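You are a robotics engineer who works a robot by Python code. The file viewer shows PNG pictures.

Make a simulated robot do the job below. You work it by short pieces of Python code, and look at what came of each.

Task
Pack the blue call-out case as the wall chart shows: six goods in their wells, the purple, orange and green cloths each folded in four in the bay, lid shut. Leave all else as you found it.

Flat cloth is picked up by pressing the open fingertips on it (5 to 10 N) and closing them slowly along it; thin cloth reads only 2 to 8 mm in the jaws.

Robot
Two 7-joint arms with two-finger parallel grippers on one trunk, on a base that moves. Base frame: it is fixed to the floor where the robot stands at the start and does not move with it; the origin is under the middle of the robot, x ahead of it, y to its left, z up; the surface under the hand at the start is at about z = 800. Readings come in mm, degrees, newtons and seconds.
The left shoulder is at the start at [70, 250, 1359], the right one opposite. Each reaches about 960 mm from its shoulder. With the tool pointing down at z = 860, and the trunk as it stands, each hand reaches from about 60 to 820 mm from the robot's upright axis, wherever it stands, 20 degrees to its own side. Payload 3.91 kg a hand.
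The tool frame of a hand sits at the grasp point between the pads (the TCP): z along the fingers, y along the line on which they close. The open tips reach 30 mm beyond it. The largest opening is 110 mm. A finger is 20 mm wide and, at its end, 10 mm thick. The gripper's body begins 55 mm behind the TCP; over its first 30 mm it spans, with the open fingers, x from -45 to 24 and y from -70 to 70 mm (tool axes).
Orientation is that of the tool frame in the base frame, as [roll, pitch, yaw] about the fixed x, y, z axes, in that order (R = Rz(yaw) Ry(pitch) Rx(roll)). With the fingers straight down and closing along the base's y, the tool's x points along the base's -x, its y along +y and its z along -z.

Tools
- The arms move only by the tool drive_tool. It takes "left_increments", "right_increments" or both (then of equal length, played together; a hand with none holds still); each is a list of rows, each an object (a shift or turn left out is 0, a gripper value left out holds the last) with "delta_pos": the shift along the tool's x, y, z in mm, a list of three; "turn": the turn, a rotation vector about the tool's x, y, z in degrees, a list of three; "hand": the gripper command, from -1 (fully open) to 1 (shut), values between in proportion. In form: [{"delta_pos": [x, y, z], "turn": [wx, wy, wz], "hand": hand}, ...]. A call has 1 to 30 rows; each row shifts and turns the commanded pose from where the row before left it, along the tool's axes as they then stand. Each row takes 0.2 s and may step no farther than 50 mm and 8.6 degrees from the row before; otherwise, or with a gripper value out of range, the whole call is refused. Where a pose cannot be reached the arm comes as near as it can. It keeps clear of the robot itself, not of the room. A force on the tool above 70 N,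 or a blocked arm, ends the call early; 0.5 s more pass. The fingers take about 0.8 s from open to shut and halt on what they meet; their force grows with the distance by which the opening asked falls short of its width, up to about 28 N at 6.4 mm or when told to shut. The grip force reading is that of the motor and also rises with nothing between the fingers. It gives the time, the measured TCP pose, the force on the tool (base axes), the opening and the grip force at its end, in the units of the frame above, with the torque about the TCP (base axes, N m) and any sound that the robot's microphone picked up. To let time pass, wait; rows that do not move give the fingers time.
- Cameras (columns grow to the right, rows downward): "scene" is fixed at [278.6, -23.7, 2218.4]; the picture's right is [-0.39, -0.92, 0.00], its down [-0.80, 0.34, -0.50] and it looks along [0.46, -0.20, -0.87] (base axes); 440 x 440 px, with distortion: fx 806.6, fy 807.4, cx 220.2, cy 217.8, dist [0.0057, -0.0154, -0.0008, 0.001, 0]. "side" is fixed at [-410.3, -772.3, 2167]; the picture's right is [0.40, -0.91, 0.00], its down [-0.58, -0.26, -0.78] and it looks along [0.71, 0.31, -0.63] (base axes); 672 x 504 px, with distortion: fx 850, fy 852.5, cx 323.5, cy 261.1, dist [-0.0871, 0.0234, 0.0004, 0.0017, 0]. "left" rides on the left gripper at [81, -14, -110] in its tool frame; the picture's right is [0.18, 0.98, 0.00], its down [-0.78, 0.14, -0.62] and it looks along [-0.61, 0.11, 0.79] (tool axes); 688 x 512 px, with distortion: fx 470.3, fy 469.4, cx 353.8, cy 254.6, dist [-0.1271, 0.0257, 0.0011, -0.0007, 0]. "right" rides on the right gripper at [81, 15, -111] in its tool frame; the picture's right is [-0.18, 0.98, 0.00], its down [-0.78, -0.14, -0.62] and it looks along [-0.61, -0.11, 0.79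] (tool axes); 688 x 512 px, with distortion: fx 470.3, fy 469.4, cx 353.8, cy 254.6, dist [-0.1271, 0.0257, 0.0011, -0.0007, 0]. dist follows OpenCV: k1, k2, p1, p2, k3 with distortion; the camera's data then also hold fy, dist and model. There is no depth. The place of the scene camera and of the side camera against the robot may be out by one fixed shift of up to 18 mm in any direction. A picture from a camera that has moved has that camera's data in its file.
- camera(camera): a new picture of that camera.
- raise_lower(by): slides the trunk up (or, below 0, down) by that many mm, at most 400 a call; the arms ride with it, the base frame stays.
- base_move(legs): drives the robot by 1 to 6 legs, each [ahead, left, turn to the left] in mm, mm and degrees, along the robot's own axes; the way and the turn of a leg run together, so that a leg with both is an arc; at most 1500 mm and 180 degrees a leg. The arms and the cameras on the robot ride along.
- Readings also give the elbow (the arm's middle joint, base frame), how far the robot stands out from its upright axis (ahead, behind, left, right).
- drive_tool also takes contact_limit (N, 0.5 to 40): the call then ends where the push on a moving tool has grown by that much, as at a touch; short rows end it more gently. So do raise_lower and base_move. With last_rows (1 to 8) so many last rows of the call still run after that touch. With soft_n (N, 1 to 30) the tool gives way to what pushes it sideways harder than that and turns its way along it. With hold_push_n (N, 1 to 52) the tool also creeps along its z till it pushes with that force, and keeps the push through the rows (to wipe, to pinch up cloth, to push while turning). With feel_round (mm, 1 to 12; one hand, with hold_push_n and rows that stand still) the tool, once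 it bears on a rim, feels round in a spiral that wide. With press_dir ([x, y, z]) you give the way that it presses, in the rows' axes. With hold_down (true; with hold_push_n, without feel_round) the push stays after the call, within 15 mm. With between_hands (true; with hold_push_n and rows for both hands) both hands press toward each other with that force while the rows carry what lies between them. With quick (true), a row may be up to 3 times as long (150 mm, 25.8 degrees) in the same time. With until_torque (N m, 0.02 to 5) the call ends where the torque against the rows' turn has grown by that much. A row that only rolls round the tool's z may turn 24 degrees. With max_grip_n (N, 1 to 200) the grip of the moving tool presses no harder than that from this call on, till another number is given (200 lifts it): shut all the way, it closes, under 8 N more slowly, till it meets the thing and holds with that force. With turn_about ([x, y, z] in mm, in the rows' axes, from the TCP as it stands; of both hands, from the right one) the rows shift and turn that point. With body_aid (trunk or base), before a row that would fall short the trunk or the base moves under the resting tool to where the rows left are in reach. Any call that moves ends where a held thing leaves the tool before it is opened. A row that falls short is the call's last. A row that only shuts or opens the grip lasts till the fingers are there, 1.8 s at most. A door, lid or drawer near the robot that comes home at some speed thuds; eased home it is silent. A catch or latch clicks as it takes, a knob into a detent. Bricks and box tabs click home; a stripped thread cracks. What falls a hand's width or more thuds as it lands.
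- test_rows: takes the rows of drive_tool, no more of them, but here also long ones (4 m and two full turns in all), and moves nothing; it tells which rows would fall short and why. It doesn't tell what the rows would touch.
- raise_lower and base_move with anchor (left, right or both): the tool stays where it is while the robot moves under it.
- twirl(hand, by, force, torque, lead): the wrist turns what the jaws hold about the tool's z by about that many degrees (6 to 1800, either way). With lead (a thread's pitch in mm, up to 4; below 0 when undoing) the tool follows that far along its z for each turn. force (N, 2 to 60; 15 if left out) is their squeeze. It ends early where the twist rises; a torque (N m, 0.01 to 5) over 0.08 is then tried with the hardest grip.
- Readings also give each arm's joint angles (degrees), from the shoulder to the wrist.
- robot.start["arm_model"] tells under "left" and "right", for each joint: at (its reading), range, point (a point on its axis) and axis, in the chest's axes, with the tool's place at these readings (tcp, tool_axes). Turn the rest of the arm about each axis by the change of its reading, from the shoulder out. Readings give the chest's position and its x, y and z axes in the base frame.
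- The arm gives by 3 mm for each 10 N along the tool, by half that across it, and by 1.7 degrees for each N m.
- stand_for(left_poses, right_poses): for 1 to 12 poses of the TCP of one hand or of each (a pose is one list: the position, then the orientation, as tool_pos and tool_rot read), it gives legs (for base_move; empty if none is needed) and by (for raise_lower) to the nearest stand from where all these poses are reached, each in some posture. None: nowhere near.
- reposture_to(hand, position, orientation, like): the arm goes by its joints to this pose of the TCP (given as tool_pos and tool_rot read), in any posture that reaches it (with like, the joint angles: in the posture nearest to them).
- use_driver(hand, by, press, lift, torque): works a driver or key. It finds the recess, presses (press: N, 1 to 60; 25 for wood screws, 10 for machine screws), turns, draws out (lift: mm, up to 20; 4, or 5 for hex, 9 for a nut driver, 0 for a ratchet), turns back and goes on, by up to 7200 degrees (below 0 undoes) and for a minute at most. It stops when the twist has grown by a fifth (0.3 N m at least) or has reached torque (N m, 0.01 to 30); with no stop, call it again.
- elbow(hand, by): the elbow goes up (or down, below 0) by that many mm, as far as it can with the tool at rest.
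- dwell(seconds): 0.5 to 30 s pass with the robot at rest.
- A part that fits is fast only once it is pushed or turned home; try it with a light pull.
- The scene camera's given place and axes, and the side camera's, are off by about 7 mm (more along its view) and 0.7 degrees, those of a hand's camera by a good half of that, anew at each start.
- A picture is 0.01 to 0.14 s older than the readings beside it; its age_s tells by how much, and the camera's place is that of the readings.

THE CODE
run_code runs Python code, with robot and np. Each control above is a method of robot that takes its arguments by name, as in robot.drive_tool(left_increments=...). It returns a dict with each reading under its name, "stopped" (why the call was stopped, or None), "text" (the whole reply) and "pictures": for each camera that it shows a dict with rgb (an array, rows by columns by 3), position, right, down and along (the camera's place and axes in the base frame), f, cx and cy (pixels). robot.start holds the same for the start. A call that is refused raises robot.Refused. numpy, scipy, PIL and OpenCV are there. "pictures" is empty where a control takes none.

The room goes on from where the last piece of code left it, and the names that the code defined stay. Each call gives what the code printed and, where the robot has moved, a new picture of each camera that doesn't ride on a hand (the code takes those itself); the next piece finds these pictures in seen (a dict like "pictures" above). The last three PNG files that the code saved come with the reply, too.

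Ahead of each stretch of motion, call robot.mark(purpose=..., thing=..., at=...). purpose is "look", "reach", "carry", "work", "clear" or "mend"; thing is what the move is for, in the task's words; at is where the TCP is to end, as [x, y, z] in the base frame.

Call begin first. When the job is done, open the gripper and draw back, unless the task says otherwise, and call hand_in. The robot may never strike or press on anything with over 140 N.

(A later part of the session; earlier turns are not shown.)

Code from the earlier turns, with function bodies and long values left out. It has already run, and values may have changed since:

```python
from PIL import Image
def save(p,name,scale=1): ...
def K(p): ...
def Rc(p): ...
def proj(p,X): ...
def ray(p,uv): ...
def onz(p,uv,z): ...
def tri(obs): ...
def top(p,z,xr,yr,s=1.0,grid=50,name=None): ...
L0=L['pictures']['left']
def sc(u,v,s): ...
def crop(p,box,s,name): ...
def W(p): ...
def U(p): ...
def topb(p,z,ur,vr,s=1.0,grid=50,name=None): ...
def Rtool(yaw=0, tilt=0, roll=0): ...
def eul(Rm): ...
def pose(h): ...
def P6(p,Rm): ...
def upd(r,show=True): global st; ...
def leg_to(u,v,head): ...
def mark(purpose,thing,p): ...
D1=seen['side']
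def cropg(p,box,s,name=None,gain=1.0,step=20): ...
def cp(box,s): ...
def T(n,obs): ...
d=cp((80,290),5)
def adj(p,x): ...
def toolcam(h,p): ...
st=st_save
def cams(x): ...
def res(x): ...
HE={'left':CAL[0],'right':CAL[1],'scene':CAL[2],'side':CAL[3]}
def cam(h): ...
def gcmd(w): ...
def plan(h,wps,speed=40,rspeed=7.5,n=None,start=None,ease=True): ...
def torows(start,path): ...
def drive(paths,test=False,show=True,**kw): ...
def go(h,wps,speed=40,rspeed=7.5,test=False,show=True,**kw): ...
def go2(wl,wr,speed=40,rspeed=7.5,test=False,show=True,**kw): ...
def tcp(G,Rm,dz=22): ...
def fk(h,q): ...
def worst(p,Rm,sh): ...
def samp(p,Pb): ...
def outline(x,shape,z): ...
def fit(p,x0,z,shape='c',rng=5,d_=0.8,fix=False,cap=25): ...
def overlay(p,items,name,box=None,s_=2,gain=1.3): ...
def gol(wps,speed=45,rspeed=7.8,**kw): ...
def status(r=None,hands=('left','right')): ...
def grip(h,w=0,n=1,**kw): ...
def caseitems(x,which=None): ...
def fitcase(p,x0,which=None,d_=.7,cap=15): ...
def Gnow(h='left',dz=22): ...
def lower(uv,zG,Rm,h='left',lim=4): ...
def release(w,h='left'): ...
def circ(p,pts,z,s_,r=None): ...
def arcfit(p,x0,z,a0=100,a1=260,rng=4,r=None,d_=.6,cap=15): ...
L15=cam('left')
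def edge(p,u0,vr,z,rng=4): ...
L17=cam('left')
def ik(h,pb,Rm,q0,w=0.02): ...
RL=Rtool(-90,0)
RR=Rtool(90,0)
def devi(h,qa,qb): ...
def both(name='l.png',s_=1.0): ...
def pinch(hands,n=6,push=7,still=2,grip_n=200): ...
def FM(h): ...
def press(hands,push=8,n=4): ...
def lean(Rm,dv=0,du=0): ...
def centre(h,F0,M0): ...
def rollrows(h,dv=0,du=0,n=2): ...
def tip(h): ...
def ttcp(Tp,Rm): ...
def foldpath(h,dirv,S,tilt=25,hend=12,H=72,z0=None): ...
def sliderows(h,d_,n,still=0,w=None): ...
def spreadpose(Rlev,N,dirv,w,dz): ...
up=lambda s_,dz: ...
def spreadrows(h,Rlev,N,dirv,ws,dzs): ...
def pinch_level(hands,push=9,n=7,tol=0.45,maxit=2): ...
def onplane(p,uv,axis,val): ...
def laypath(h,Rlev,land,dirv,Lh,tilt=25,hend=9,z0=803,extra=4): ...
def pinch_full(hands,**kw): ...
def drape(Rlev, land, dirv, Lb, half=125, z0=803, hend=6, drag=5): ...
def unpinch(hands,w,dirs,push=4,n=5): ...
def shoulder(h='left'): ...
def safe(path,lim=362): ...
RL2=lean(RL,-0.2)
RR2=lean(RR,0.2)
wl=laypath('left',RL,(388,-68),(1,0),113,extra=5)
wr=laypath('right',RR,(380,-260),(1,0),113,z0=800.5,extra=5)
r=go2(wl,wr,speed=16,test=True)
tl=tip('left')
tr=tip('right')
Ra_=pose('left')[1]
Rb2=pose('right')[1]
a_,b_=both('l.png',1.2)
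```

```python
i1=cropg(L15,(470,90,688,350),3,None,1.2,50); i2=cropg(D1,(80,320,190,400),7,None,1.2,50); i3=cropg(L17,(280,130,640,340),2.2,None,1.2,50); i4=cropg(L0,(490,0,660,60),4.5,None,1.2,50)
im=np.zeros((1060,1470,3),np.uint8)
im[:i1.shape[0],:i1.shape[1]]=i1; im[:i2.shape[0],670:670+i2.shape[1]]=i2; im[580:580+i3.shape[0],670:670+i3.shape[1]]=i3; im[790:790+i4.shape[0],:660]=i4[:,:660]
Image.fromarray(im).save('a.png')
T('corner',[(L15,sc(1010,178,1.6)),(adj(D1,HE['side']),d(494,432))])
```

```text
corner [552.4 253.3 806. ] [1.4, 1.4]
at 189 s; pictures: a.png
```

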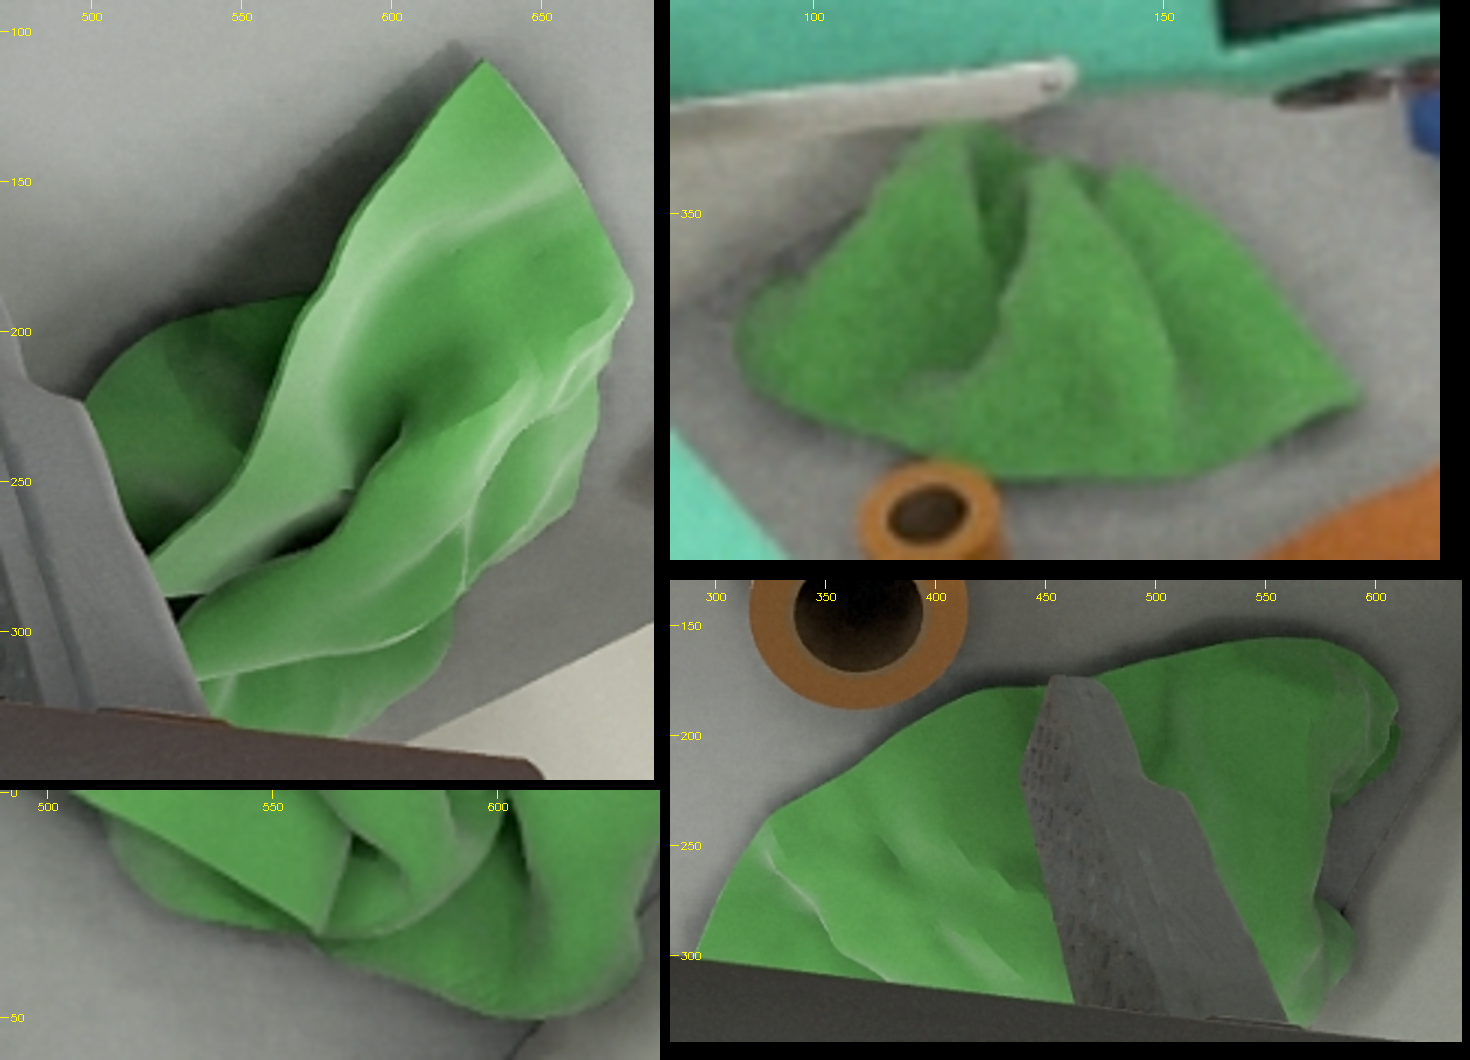

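```python
SHOW=['left']
mark('reach','green cloth',(533,272,890))
gol([(ttcp((525,150,905),RL),RL,32),(ttcp((535,270,868),RL),RL,32)],speed=45)
a_=cam('left'); save(a_,'l.png',1.4); topb(a_,808,(400,620),(180,380),4,20,'t.png');
```

```text
max reach 605 worst elbow v 344
left tcp [536.1 270.1 898. ] G [536.1 270.1 876. ] z [-0.0, -0.0, -1.0] w 31.4 gf 0.0 F [-0.2 -0.4  0. ] elb [ 172.6  338.5 1139. ] q [65, 54, -75, 83, 76, -83, -76] chest z 1239.5
at 192 s; pictures: scene, side, l.png, t.png
```

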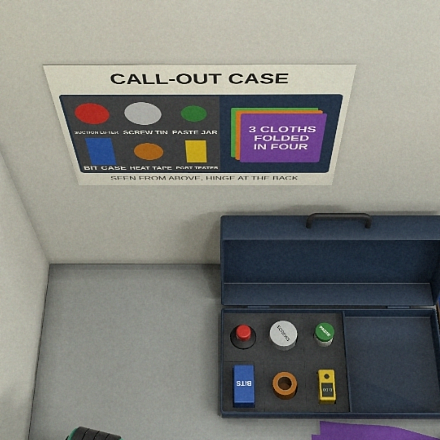

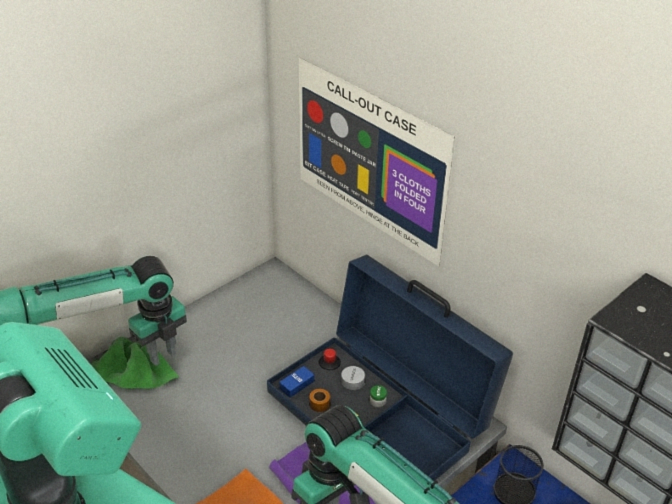

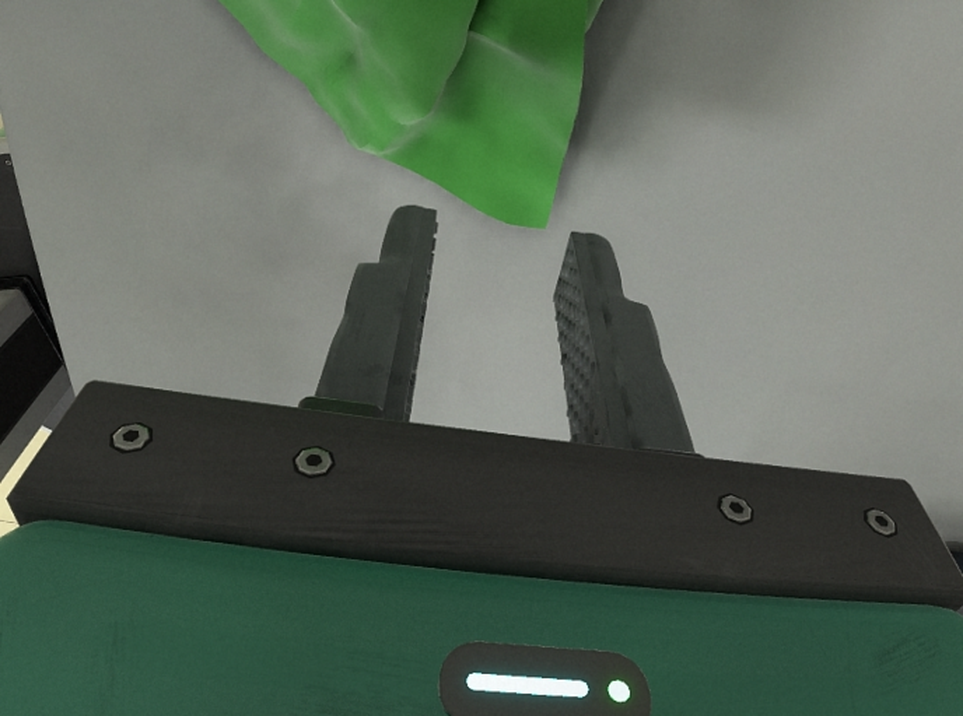

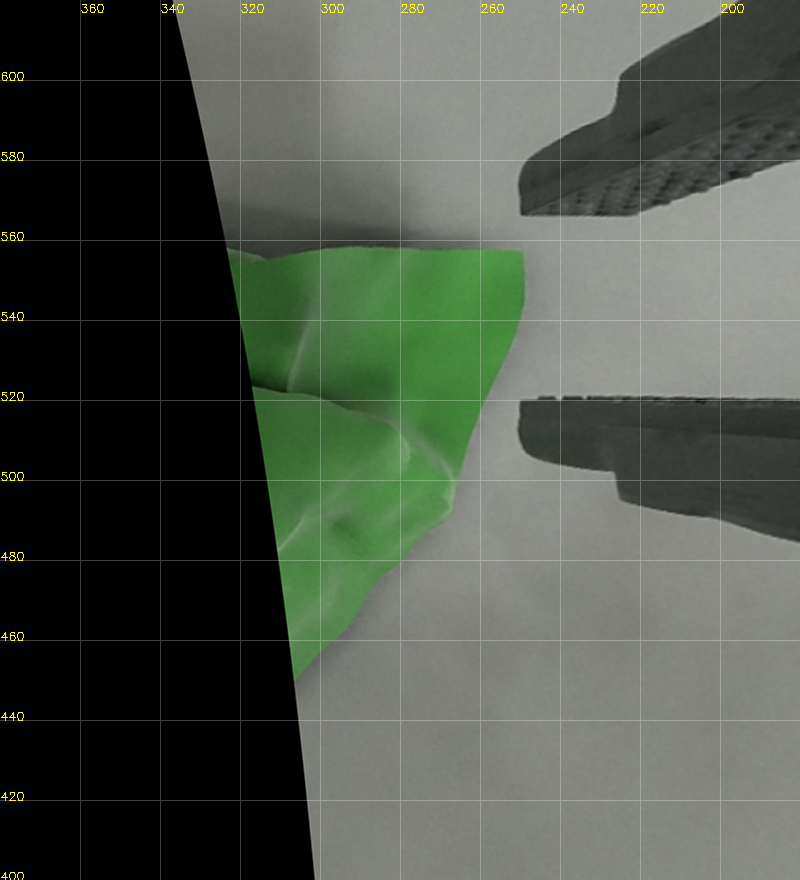

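```python
gol([(ttcp((535,270,807),RL2),RL2,26)],speed=20,show=False)
mark('work','green cloth',(535,270,833))
pinch_full(['left'],push=8)
save(cam('left'),'l.png',1.4)
```

```text
max reach 622 worst elbow v 344
left tcp [535.3 269.7 834. ] G [535.3 269.6 812. ] z [0.0, -0.0, -1.0] w 25.3 gf 0.2 F [0.3 0.7 8.2] elb [ 176.9  328.2 1116. ] q [61, 52, -77, 79, 74, -76, -78] chest z 1239.5
left load centre along y -7.7 of 16.0 fz 7.9
left tcp [535.6 269.3 834. ] G [535.8 269.4 812. ] z [0.01, 0.01, -1.0] w 1.9 gf 28.5 F [1.1 0.3 9.2] elb [ 176.7  329.2 1116. ] q [61, 52, -77, 79, 74, -76, -77] chest z 1239.3
at 198 s; pictures: scene, side, l.png
```

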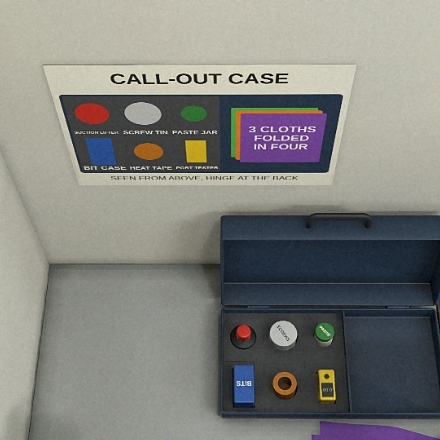

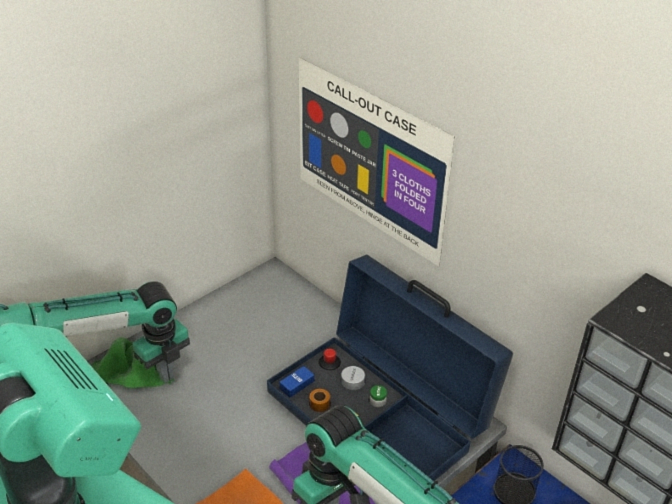

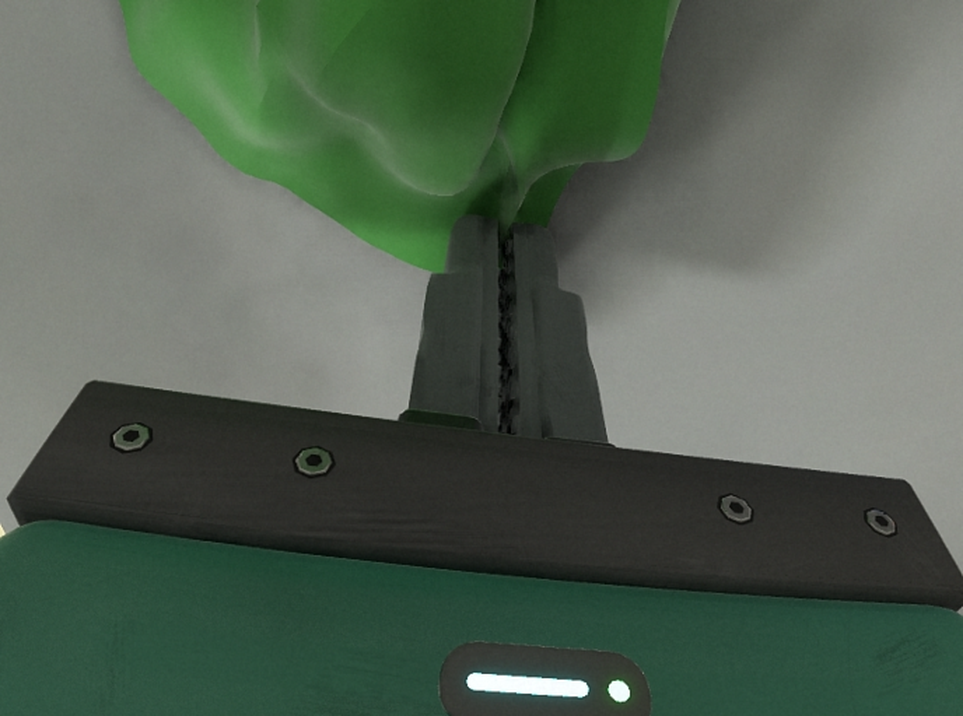

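```python
Rh=Rtool(-20,20)
wp=[(ttcp((540,268,880),RL),RL),(ttcp((555,240,1020),Rtool(-60,8)),Rtool(-60,8)),(ttcp((590,110,1160),Rh),Rh)]
r=gol(wp,speed=35,test=True); assert 'every row is in reach' in r['text']
mark('carry','green cloth',wp[-1][0])
gol(wp,speed=35)
a_=cam('left'); save(a_,'l.png',1.4); Dc=cam('side'); cropg(Dc,(120,230,330,440),5,'d.png',1.2,50);
```

```text
max reach 619 worst elbow v 351
14 rows: every row is in reach
max reach 619 worst elbow v 351
left tcp [ 581.2  116.6 1185.7] G [ 588.2  113.8 1165. ] z [0.32, -0.13, -0.94] w 1.9 gf 28.3 F [ 0.4 -0.2 -0.3] elb [ 231.   321.9 1217.1] q [84, 47, -62, 99, 84, -94, 15] chest z 1239.6
at 202 s; pictures: scene, side, l.png, d.png
```

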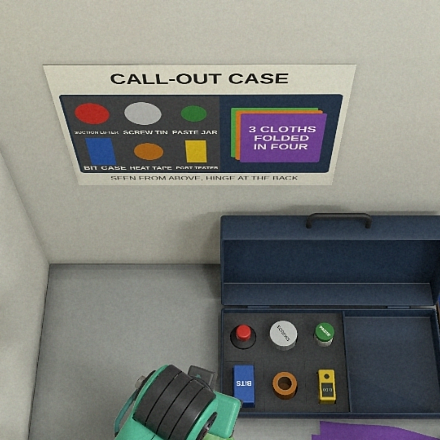

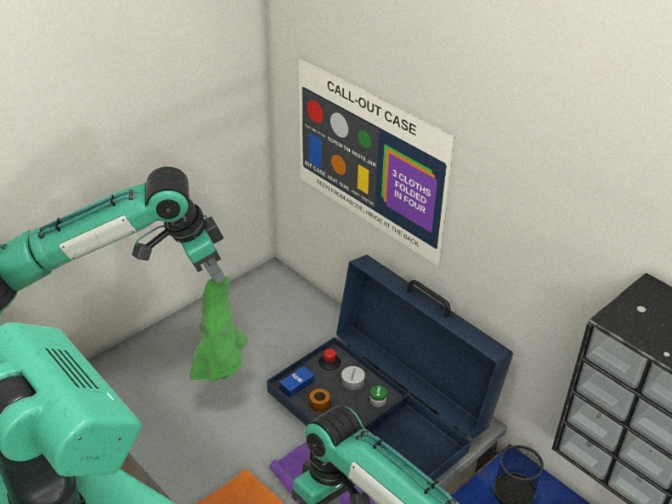

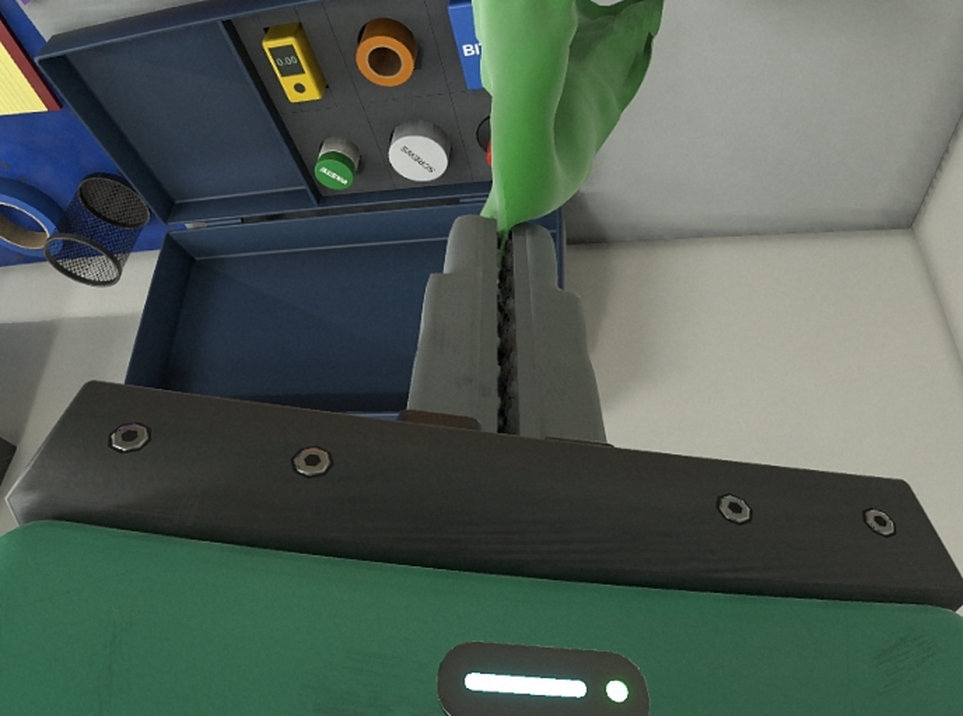

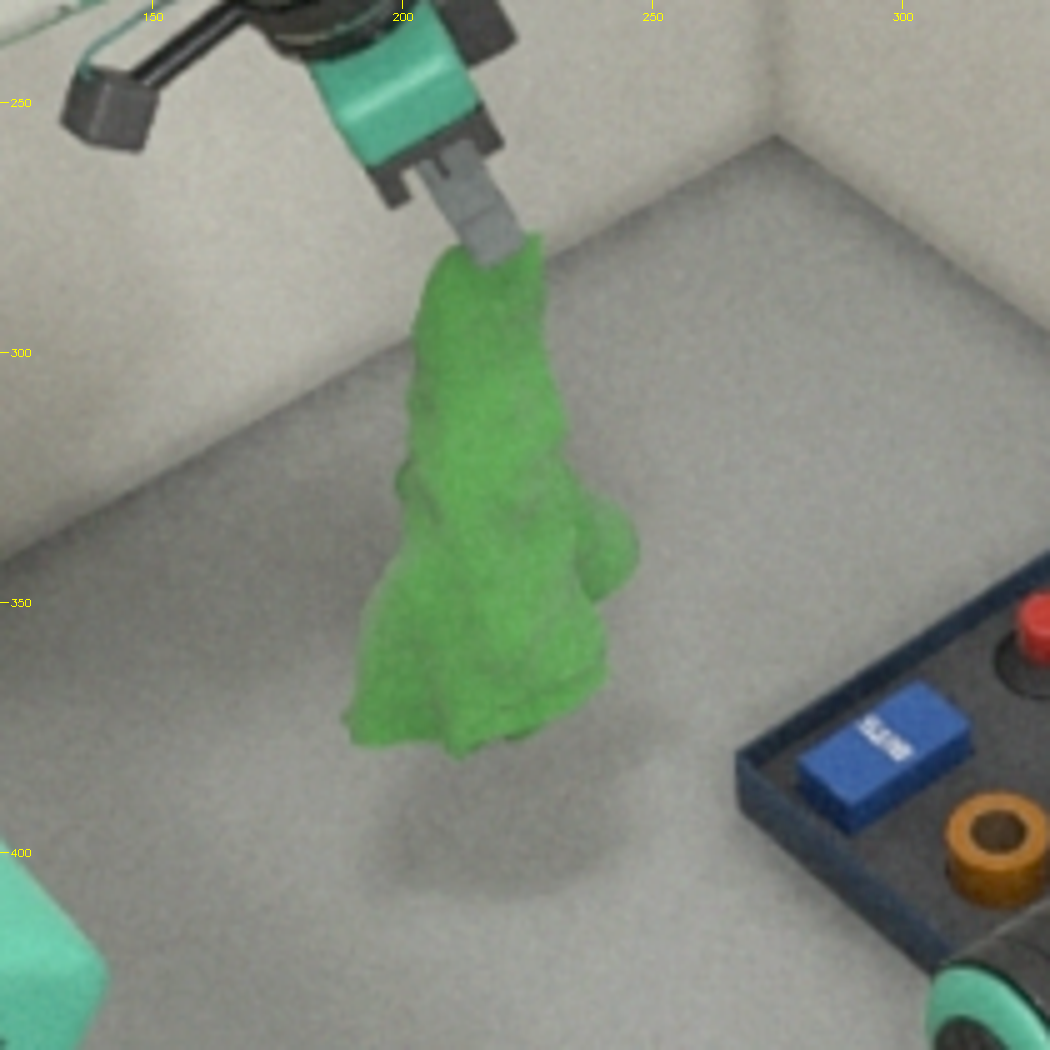

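```python
e=cp((120,230),5); t_=tip('left'); print(t_)
def onvert(p,uv,t_):
    o=U(p['position']); n=np.r_[(t_-o)[:2],0]; d_=U(ray(p,uv)[0]); return o+d_*((t_-o)@n)/(d_@n)
for x in[(490,262),(460,755),(348,740),(605,680),(637,550),(398,480)]: print(x,onvert(Dc,e(*x),t_))
```

```text
[ 590.7  112.8 1157.5]
(490, 262) [ 585.9  116.  1145.6]
(460, 755) [559.3 133.7 884.9]
(348, 740) [522.8 158.  900.7]
(605, 680) [610.2  99.8 919.5]
(637, 550) [624.2  90.5 990.5]
(398, 480) [ 550.1  139.9 1041. ]
at 202 s; pictures: none, as the robot has not moved
```

```python
SHOW=['right']
Rk=Rtool(75,55)
wp=[((505,-150,1000),Rk,60)]
r=go('right',wp,test=True); assert 'every row is in reach' in r['text']
mark('reach','green cloth',wp[-1][0])
go('right',wp)
b_=cam('right'); im=Image.fromarray(b_['rgb'][::-1,::-1]).resize((1376,1024),Image.LANCZOS); im.save('r.png')
```

```text
10 rows: every row is in reach
right tcp [ 504.7 -150.7 1001.2] G [ 509.3 -133.2  988.6] z [0.21, 0.79, -0.57] w 60.2 gf 0.1 F [0.7 1.3 1. ] elb [ 457.4 -665.9 1038. ] q [50, 38, -68, 125, 44, -50, 22] chest z 1239.6
at 207 s; pictures: scene, side, r.png
```

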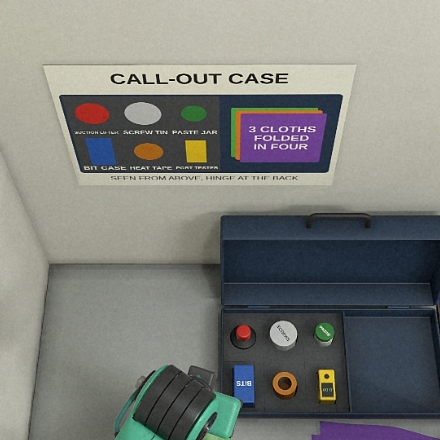

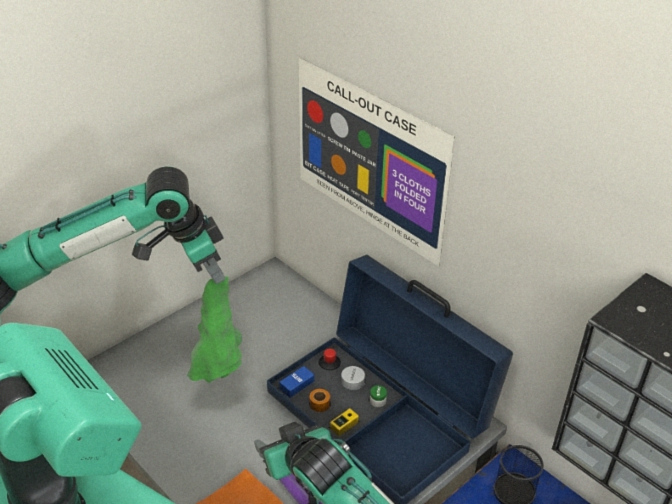

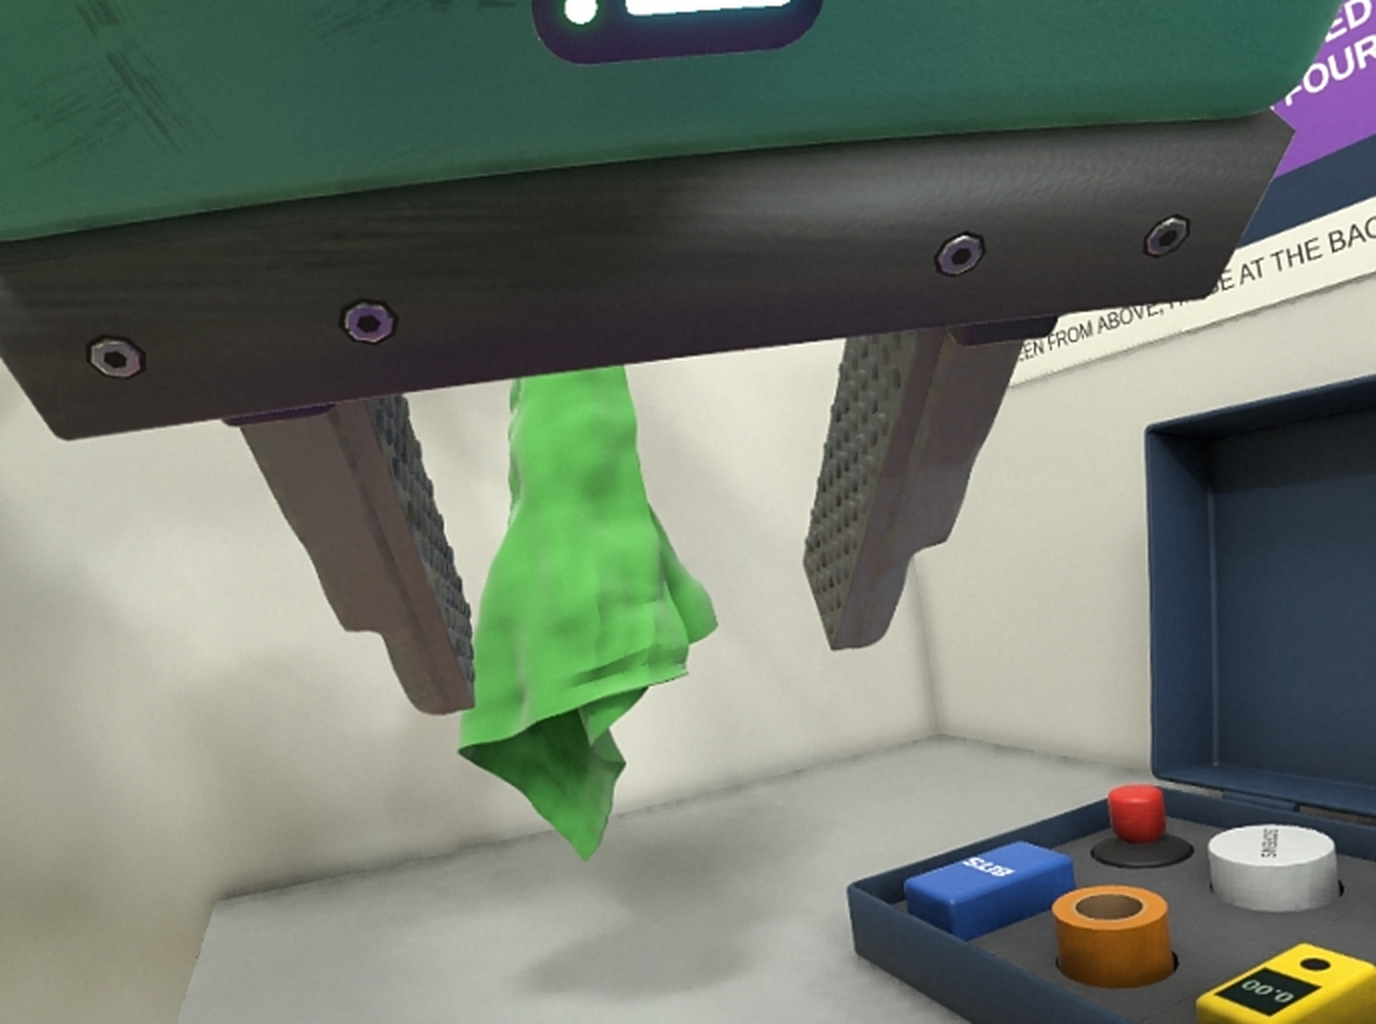

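```python
def flipcrop(p,box,s_,name,gain=1.2):
    q=dict(p); q['rgb']=np.ascontiguousarray(p['rgb'][::-1,::-1]); cropg(q,box,s_,name,gain,20)
    return lambda x,y:(687-(box[0]+(x+.5)/s_-.5),511-(box[1]+(y+.5)/s_-.5))
fc=flipcrop(b_,(210,230,380,440),5,'a.png',1.0)
f2=lambda x,y:(687-((x+.5)/2-.5),511-((y+.5)/2-.5))
Dc=cam('side')
for n,pr,ps in[('lowest',(588,860),(460,755)),('lowest b',(588,860),(515,740)),('left pt',(458,752),(348,740)),('right pt',(688,672),(605,680)),('bulge',(716,625),(637,550))]:
    X=T(n,[(b_,f2(*pr)),(Dc,e(*ps))]); print('   dist',np.linalg.norm(X-t_).round())
```

```text
lowest [565.4 151.2 861.6] [4.8, 4.8]
   dist 299.0
lowest b [570.9 132.9 871.2] [15.3, 15.3]
   dist 288.0
left pt [509.1 137.3 925.4] [2.0, 2.0]
   dist 247.0
right pt [595.4  77.3 948.1] [0.7, 0.7]
   dist 212.0
bulge [633.7 113.9 963.3] [6.2, 6.2]
   dist 199.0
at 207 s; pictures: a.png
```

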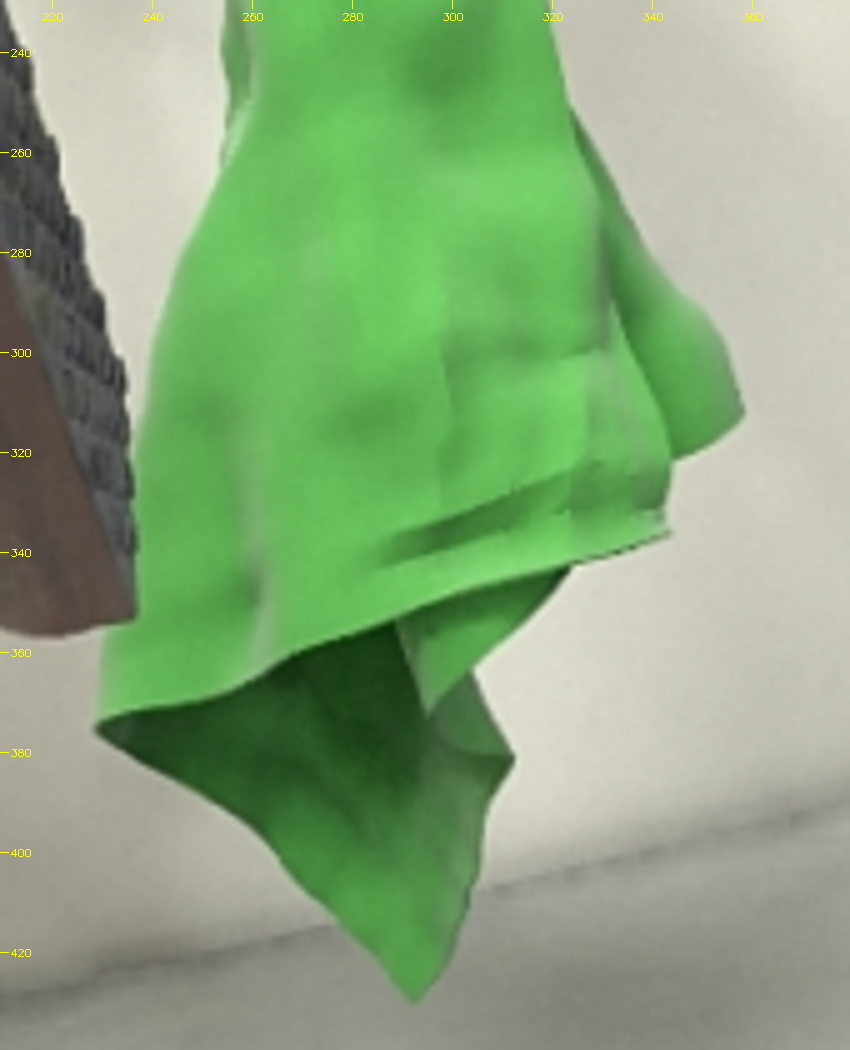

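```python
Rv1=b_; pB1=fc(430,715); pR1=fc(670,535); pC1=fc(415,1002); pL1=fc(95,728); pD1=fc(513,762)
print([onplane(Rv1,pB1,1,v_) for v_ in(90,110,130,150)])
Rk2=Rtool(75,72)
wp=[(ttcp((548,20,935),Rk2),Rk2,36)]
r=go('right',wp,test=True); assert 'every row is in reach' in r['text']
print(ik('right',wp[0][0],Rk2,np.array(st['right_joint angles']))[1])
go('right',wp,speed=35)
Rv2=cam('right'); fc2=flipcrop(Rv2,(130,170,490,512),3,'a.png',1.2)
```

```text
[array([554.9,  90. , 924.5]), array([560.2, 110. , 920.7]), array([565.4, 130. , 916.9]), array([570.7, 150. , 913.1])]
6 rows: every row is in reach
[ 433.3 -545.3  961.3]
right tcp [542.3  -8.  943.7] G [547.8  12.2 936.9] z [0.25, 0.92, -0.31] w 37.4 gf 0.0 F [0.4 1.6 1.2] elb [ 435.1 -547.8  962. ] q [42, 19, -68, 100, 28, -28, 18] chest z 1240.0
at 210 s; pictures: scene, side, a.png
```

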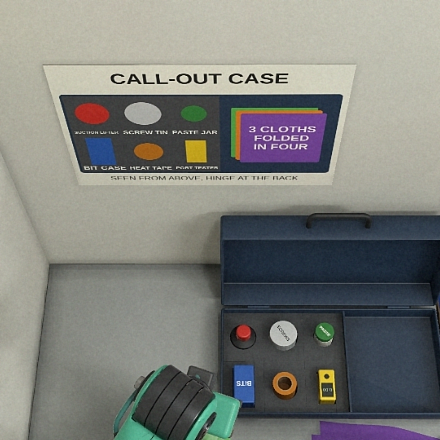

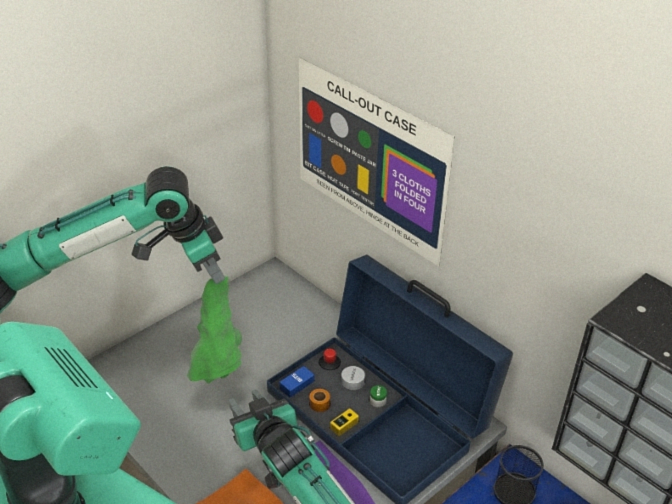

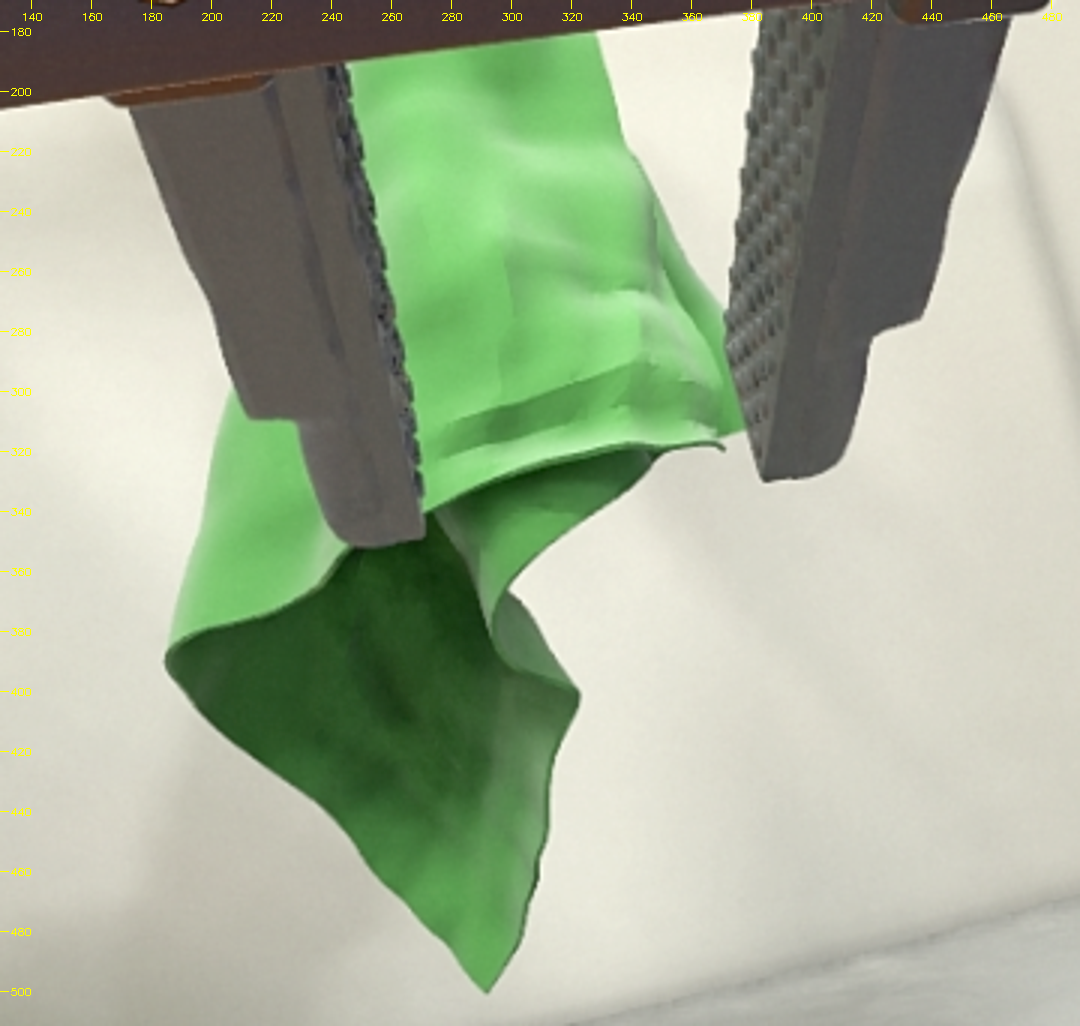

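```python
XBc=T('B',[(Rv1,pR1),(Rv2,fc2(725,448)),(Dc,e(605,680))])
T('B r-r',[(Rv1,pR1),(Rv2,fc2(725,448))])
T('crease end',[(Rv1,fc(380,553)),(Rv2,fc2(435,448))])
T('mark',[(Rv1,fc(590,355)),(Rv2,fc2(640,292))])
T('mark2',[(Rv1,fc(572,515)),(Rv2,fc2(622,408))])
T('left pt',[(Rv1,pL1),(Rv2,fc2(166,660))]); T('C',[(Rv1,pC1),(Rv2,fc2(487,993))]); T('fold',[(Rv1,pD1),(Rv2,fc2(580,696))]);
```

```text
B [596.6  80.4 945.4] [1.9, 1.4, 0.7]
B r-r [600.5  89.5 946. ] [0.1, 0.1]
crease end [550.7  93.1 951.6] [0.7, 0.7]
mark [592.9  95.5 978. ] [0.3, 0.3]
mark2 [581.1  83.4 953.2] [0.7, 0.7]
left pt [506.  129.8 926.3] [0.3, 0.3]
C [561.1 158.  857.9] [0.4, 0.4]
fold [574.3 112.3 909.2] [0.0, 0.0]
at 210 s; pictures: none, as the robot has not moved
```

```python
SHOW=['left']
Rh2=Rtool(-90,20); t_=tip('left')
wp=[(ttcp(t_,Rtool(-55,20)),Rtool(-55,20)),(ttcp(t_,Rh2),Rh2)]
r=gol(wp,rspeed=6.5,test=True); assert 'every row is in reach' in r['text']
mark('work','green cloth',wp[-1][0])
gol(wp,rspeed=6.5)
robot.dwell(seconds=0.8)
Rv3=cam('right'); fc3=flipcrop(Rv3,(130,170,490,512),3,'a.png',1.2); Dc=cam('side'); cropg(Dc,(160,260,300,400),7,'d.png',1.2,50); e=cp((160,260),7)
```

```text
max reach 615 worst elbow v 334
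13 rows: every row is in reach
max reach 615 worst elbow v 334
left tcp [ 590.4  124.  1185.9] G [ 590.5  116.5 1165.2] z [0.0, -0.34, -0.94] w 1.9 gf 27.6 F [0.4 0.2 0.1] elb [ 263.3  302.1 1224. ] q [85, 42, -63, 82, 101, -104, -61] chest z 1240.1
at 214 s; pictures: scene, side, a.png, d.png
```

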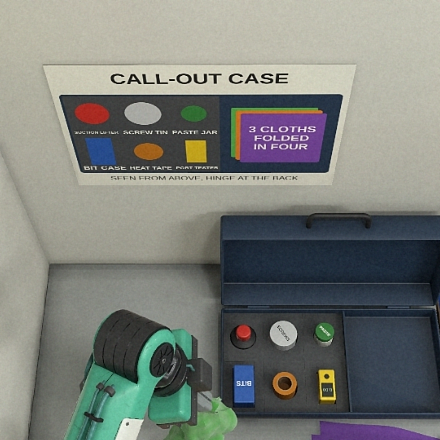

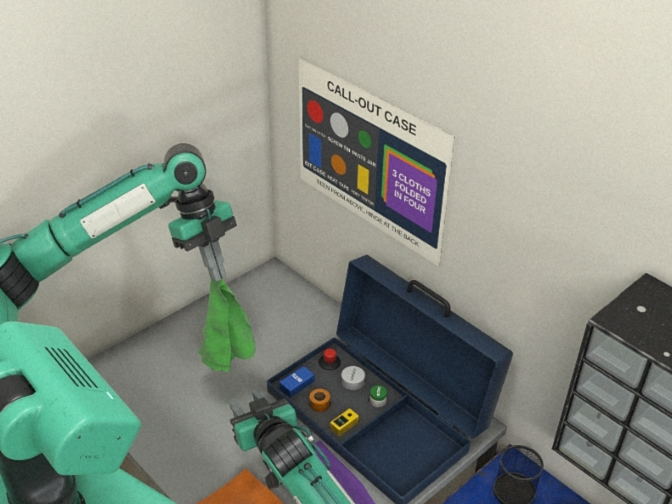

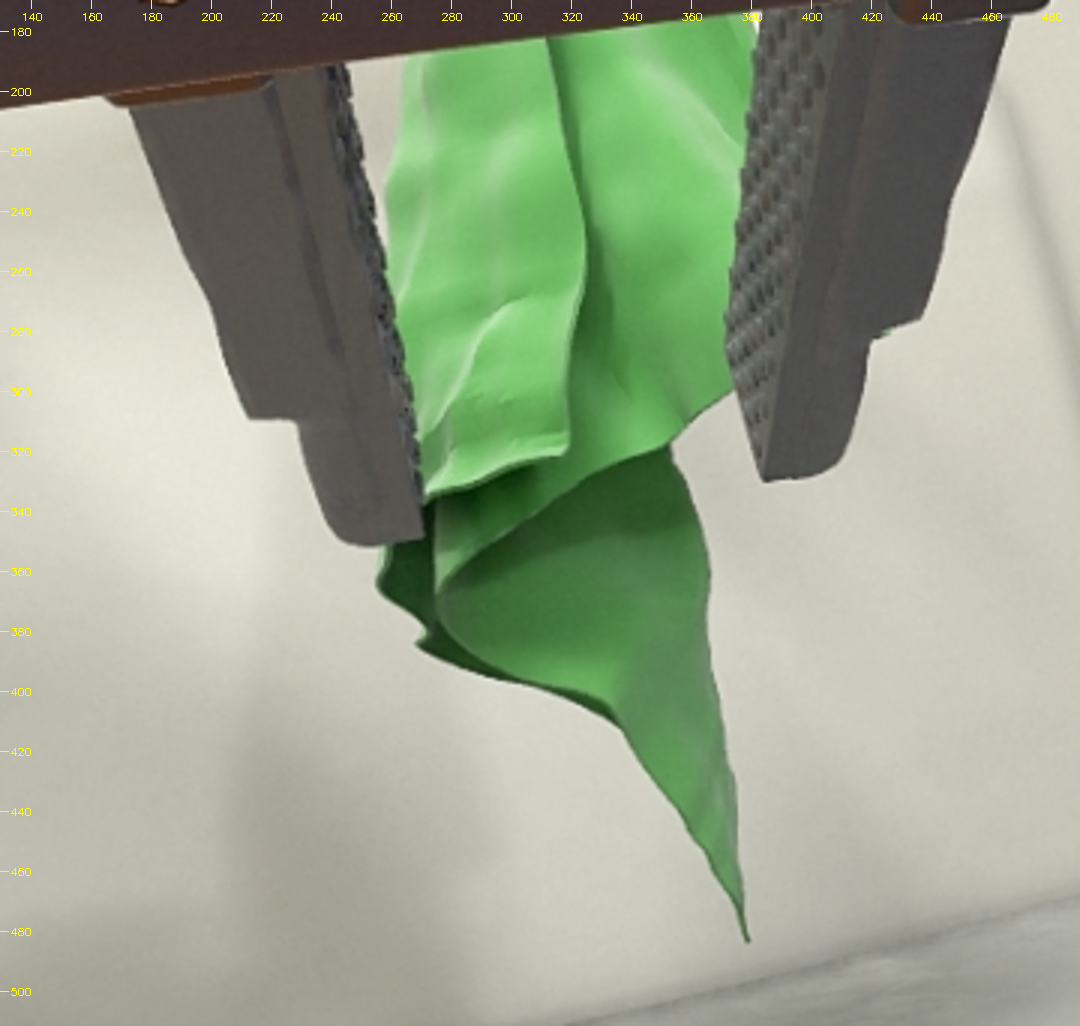

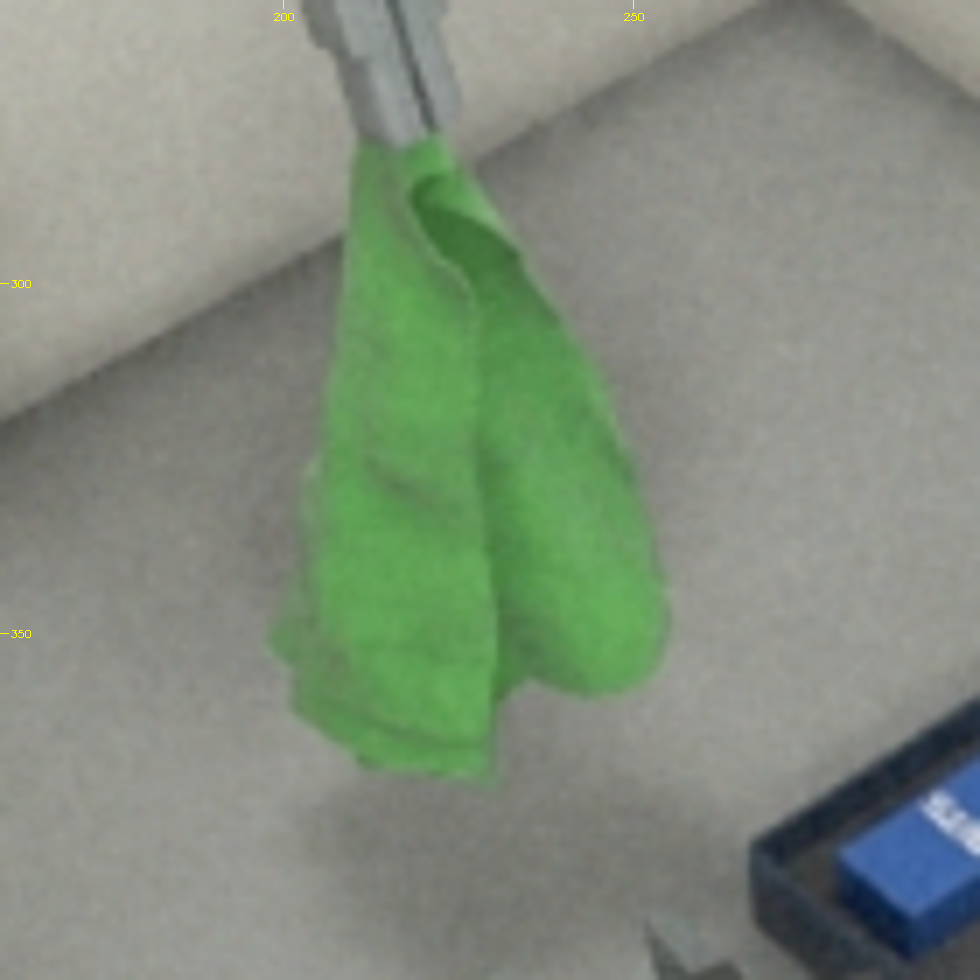

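```python
XBc=T('B',[(Rv3,fc3(566,457)),(Dc,e(489,780))])
T('edge up',[(Rv3,fc3(585,270)),(Dc,e(496,620))])
T('bottom edge',[(Rv3,fc3(430,497)),(Dc,e(362,765))])
print([onplane(Rv3,fc3(566,457),2,z) for z in(942,946,950)],[onplane(Dc,e(489,780),2,z) for z in(942,946,950)])
print([onplane(Rv3,fc3(450,492),2,z) for z in(944,948)],[onplane(Dc,e(380,768),2,z) for z in(944,948)])
```

```text
B [569.8  82.7 945.8] [0.9, 0.9]
edge up [586.5  99.1 984.9] [2.3, 2.3]
bottom edge [549.9 110.5 946.2] [2.3, 2.3]
[array([563.5,  66.9, 942. ]), array([569.6,  84.7, 946. ]), array([575.6, 102.4, 950. ])] [array([572.6,  85.5, 942. ]), array([570.6,  82.4, 946. ]), array([568.5,  79.2, 950. ])]
[array([551.7,  93.9, 944. ]), array([556.5, 113.2, 948. ])] [array([551.6, 108.1, 944. ]), array([549.6, 104.9, 948. ])]
at 214 s; pictures: none, as the robot has not moved
```

```python
SHOW=['right']
Rk3=Rtool(100,70); tg=np.array([564,104,957.]); zz=U(Rk3[:,2])
wp=[(ttcp(tg-zz*50,Rk3),Rk3,34),(ttcp(tg,Rk3),Rk3,34)]
r=go('right',wp,speed=20,test=True); assert 'every row is in reach' in r['text']
print(ik('right',wp[1][0],Rk3,np.array(st['right_joint angles']))[1])
mark('reach','green cloth',wp[-1][0])
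go('right',wp,speed=20)
Rv4=cam('right'); fc4=flipcrop(Rv4,(130,170,490,512),3,'a.png',1.2); Dc=cam('side'); cropg(Dc,(180,300,320,440),7,'d.png',1.2,50);
```

```text
8 rows: every row is in reach
[ 431.1 -423.   966.9]
right tcp [569.2  76.3 967.8] G [565.6  96.7 960.3] z [-0.16, 0.93, -0.34] w 34.2 gf 0.0 F [0.3 0.6 1. ] elb [ 534.  -393.6 1256.8] q [94, 0, -131, 76, 61, 24, 37] chest z 1237.7
at 218 s; pictures: scene, side, a.png, d.png
```

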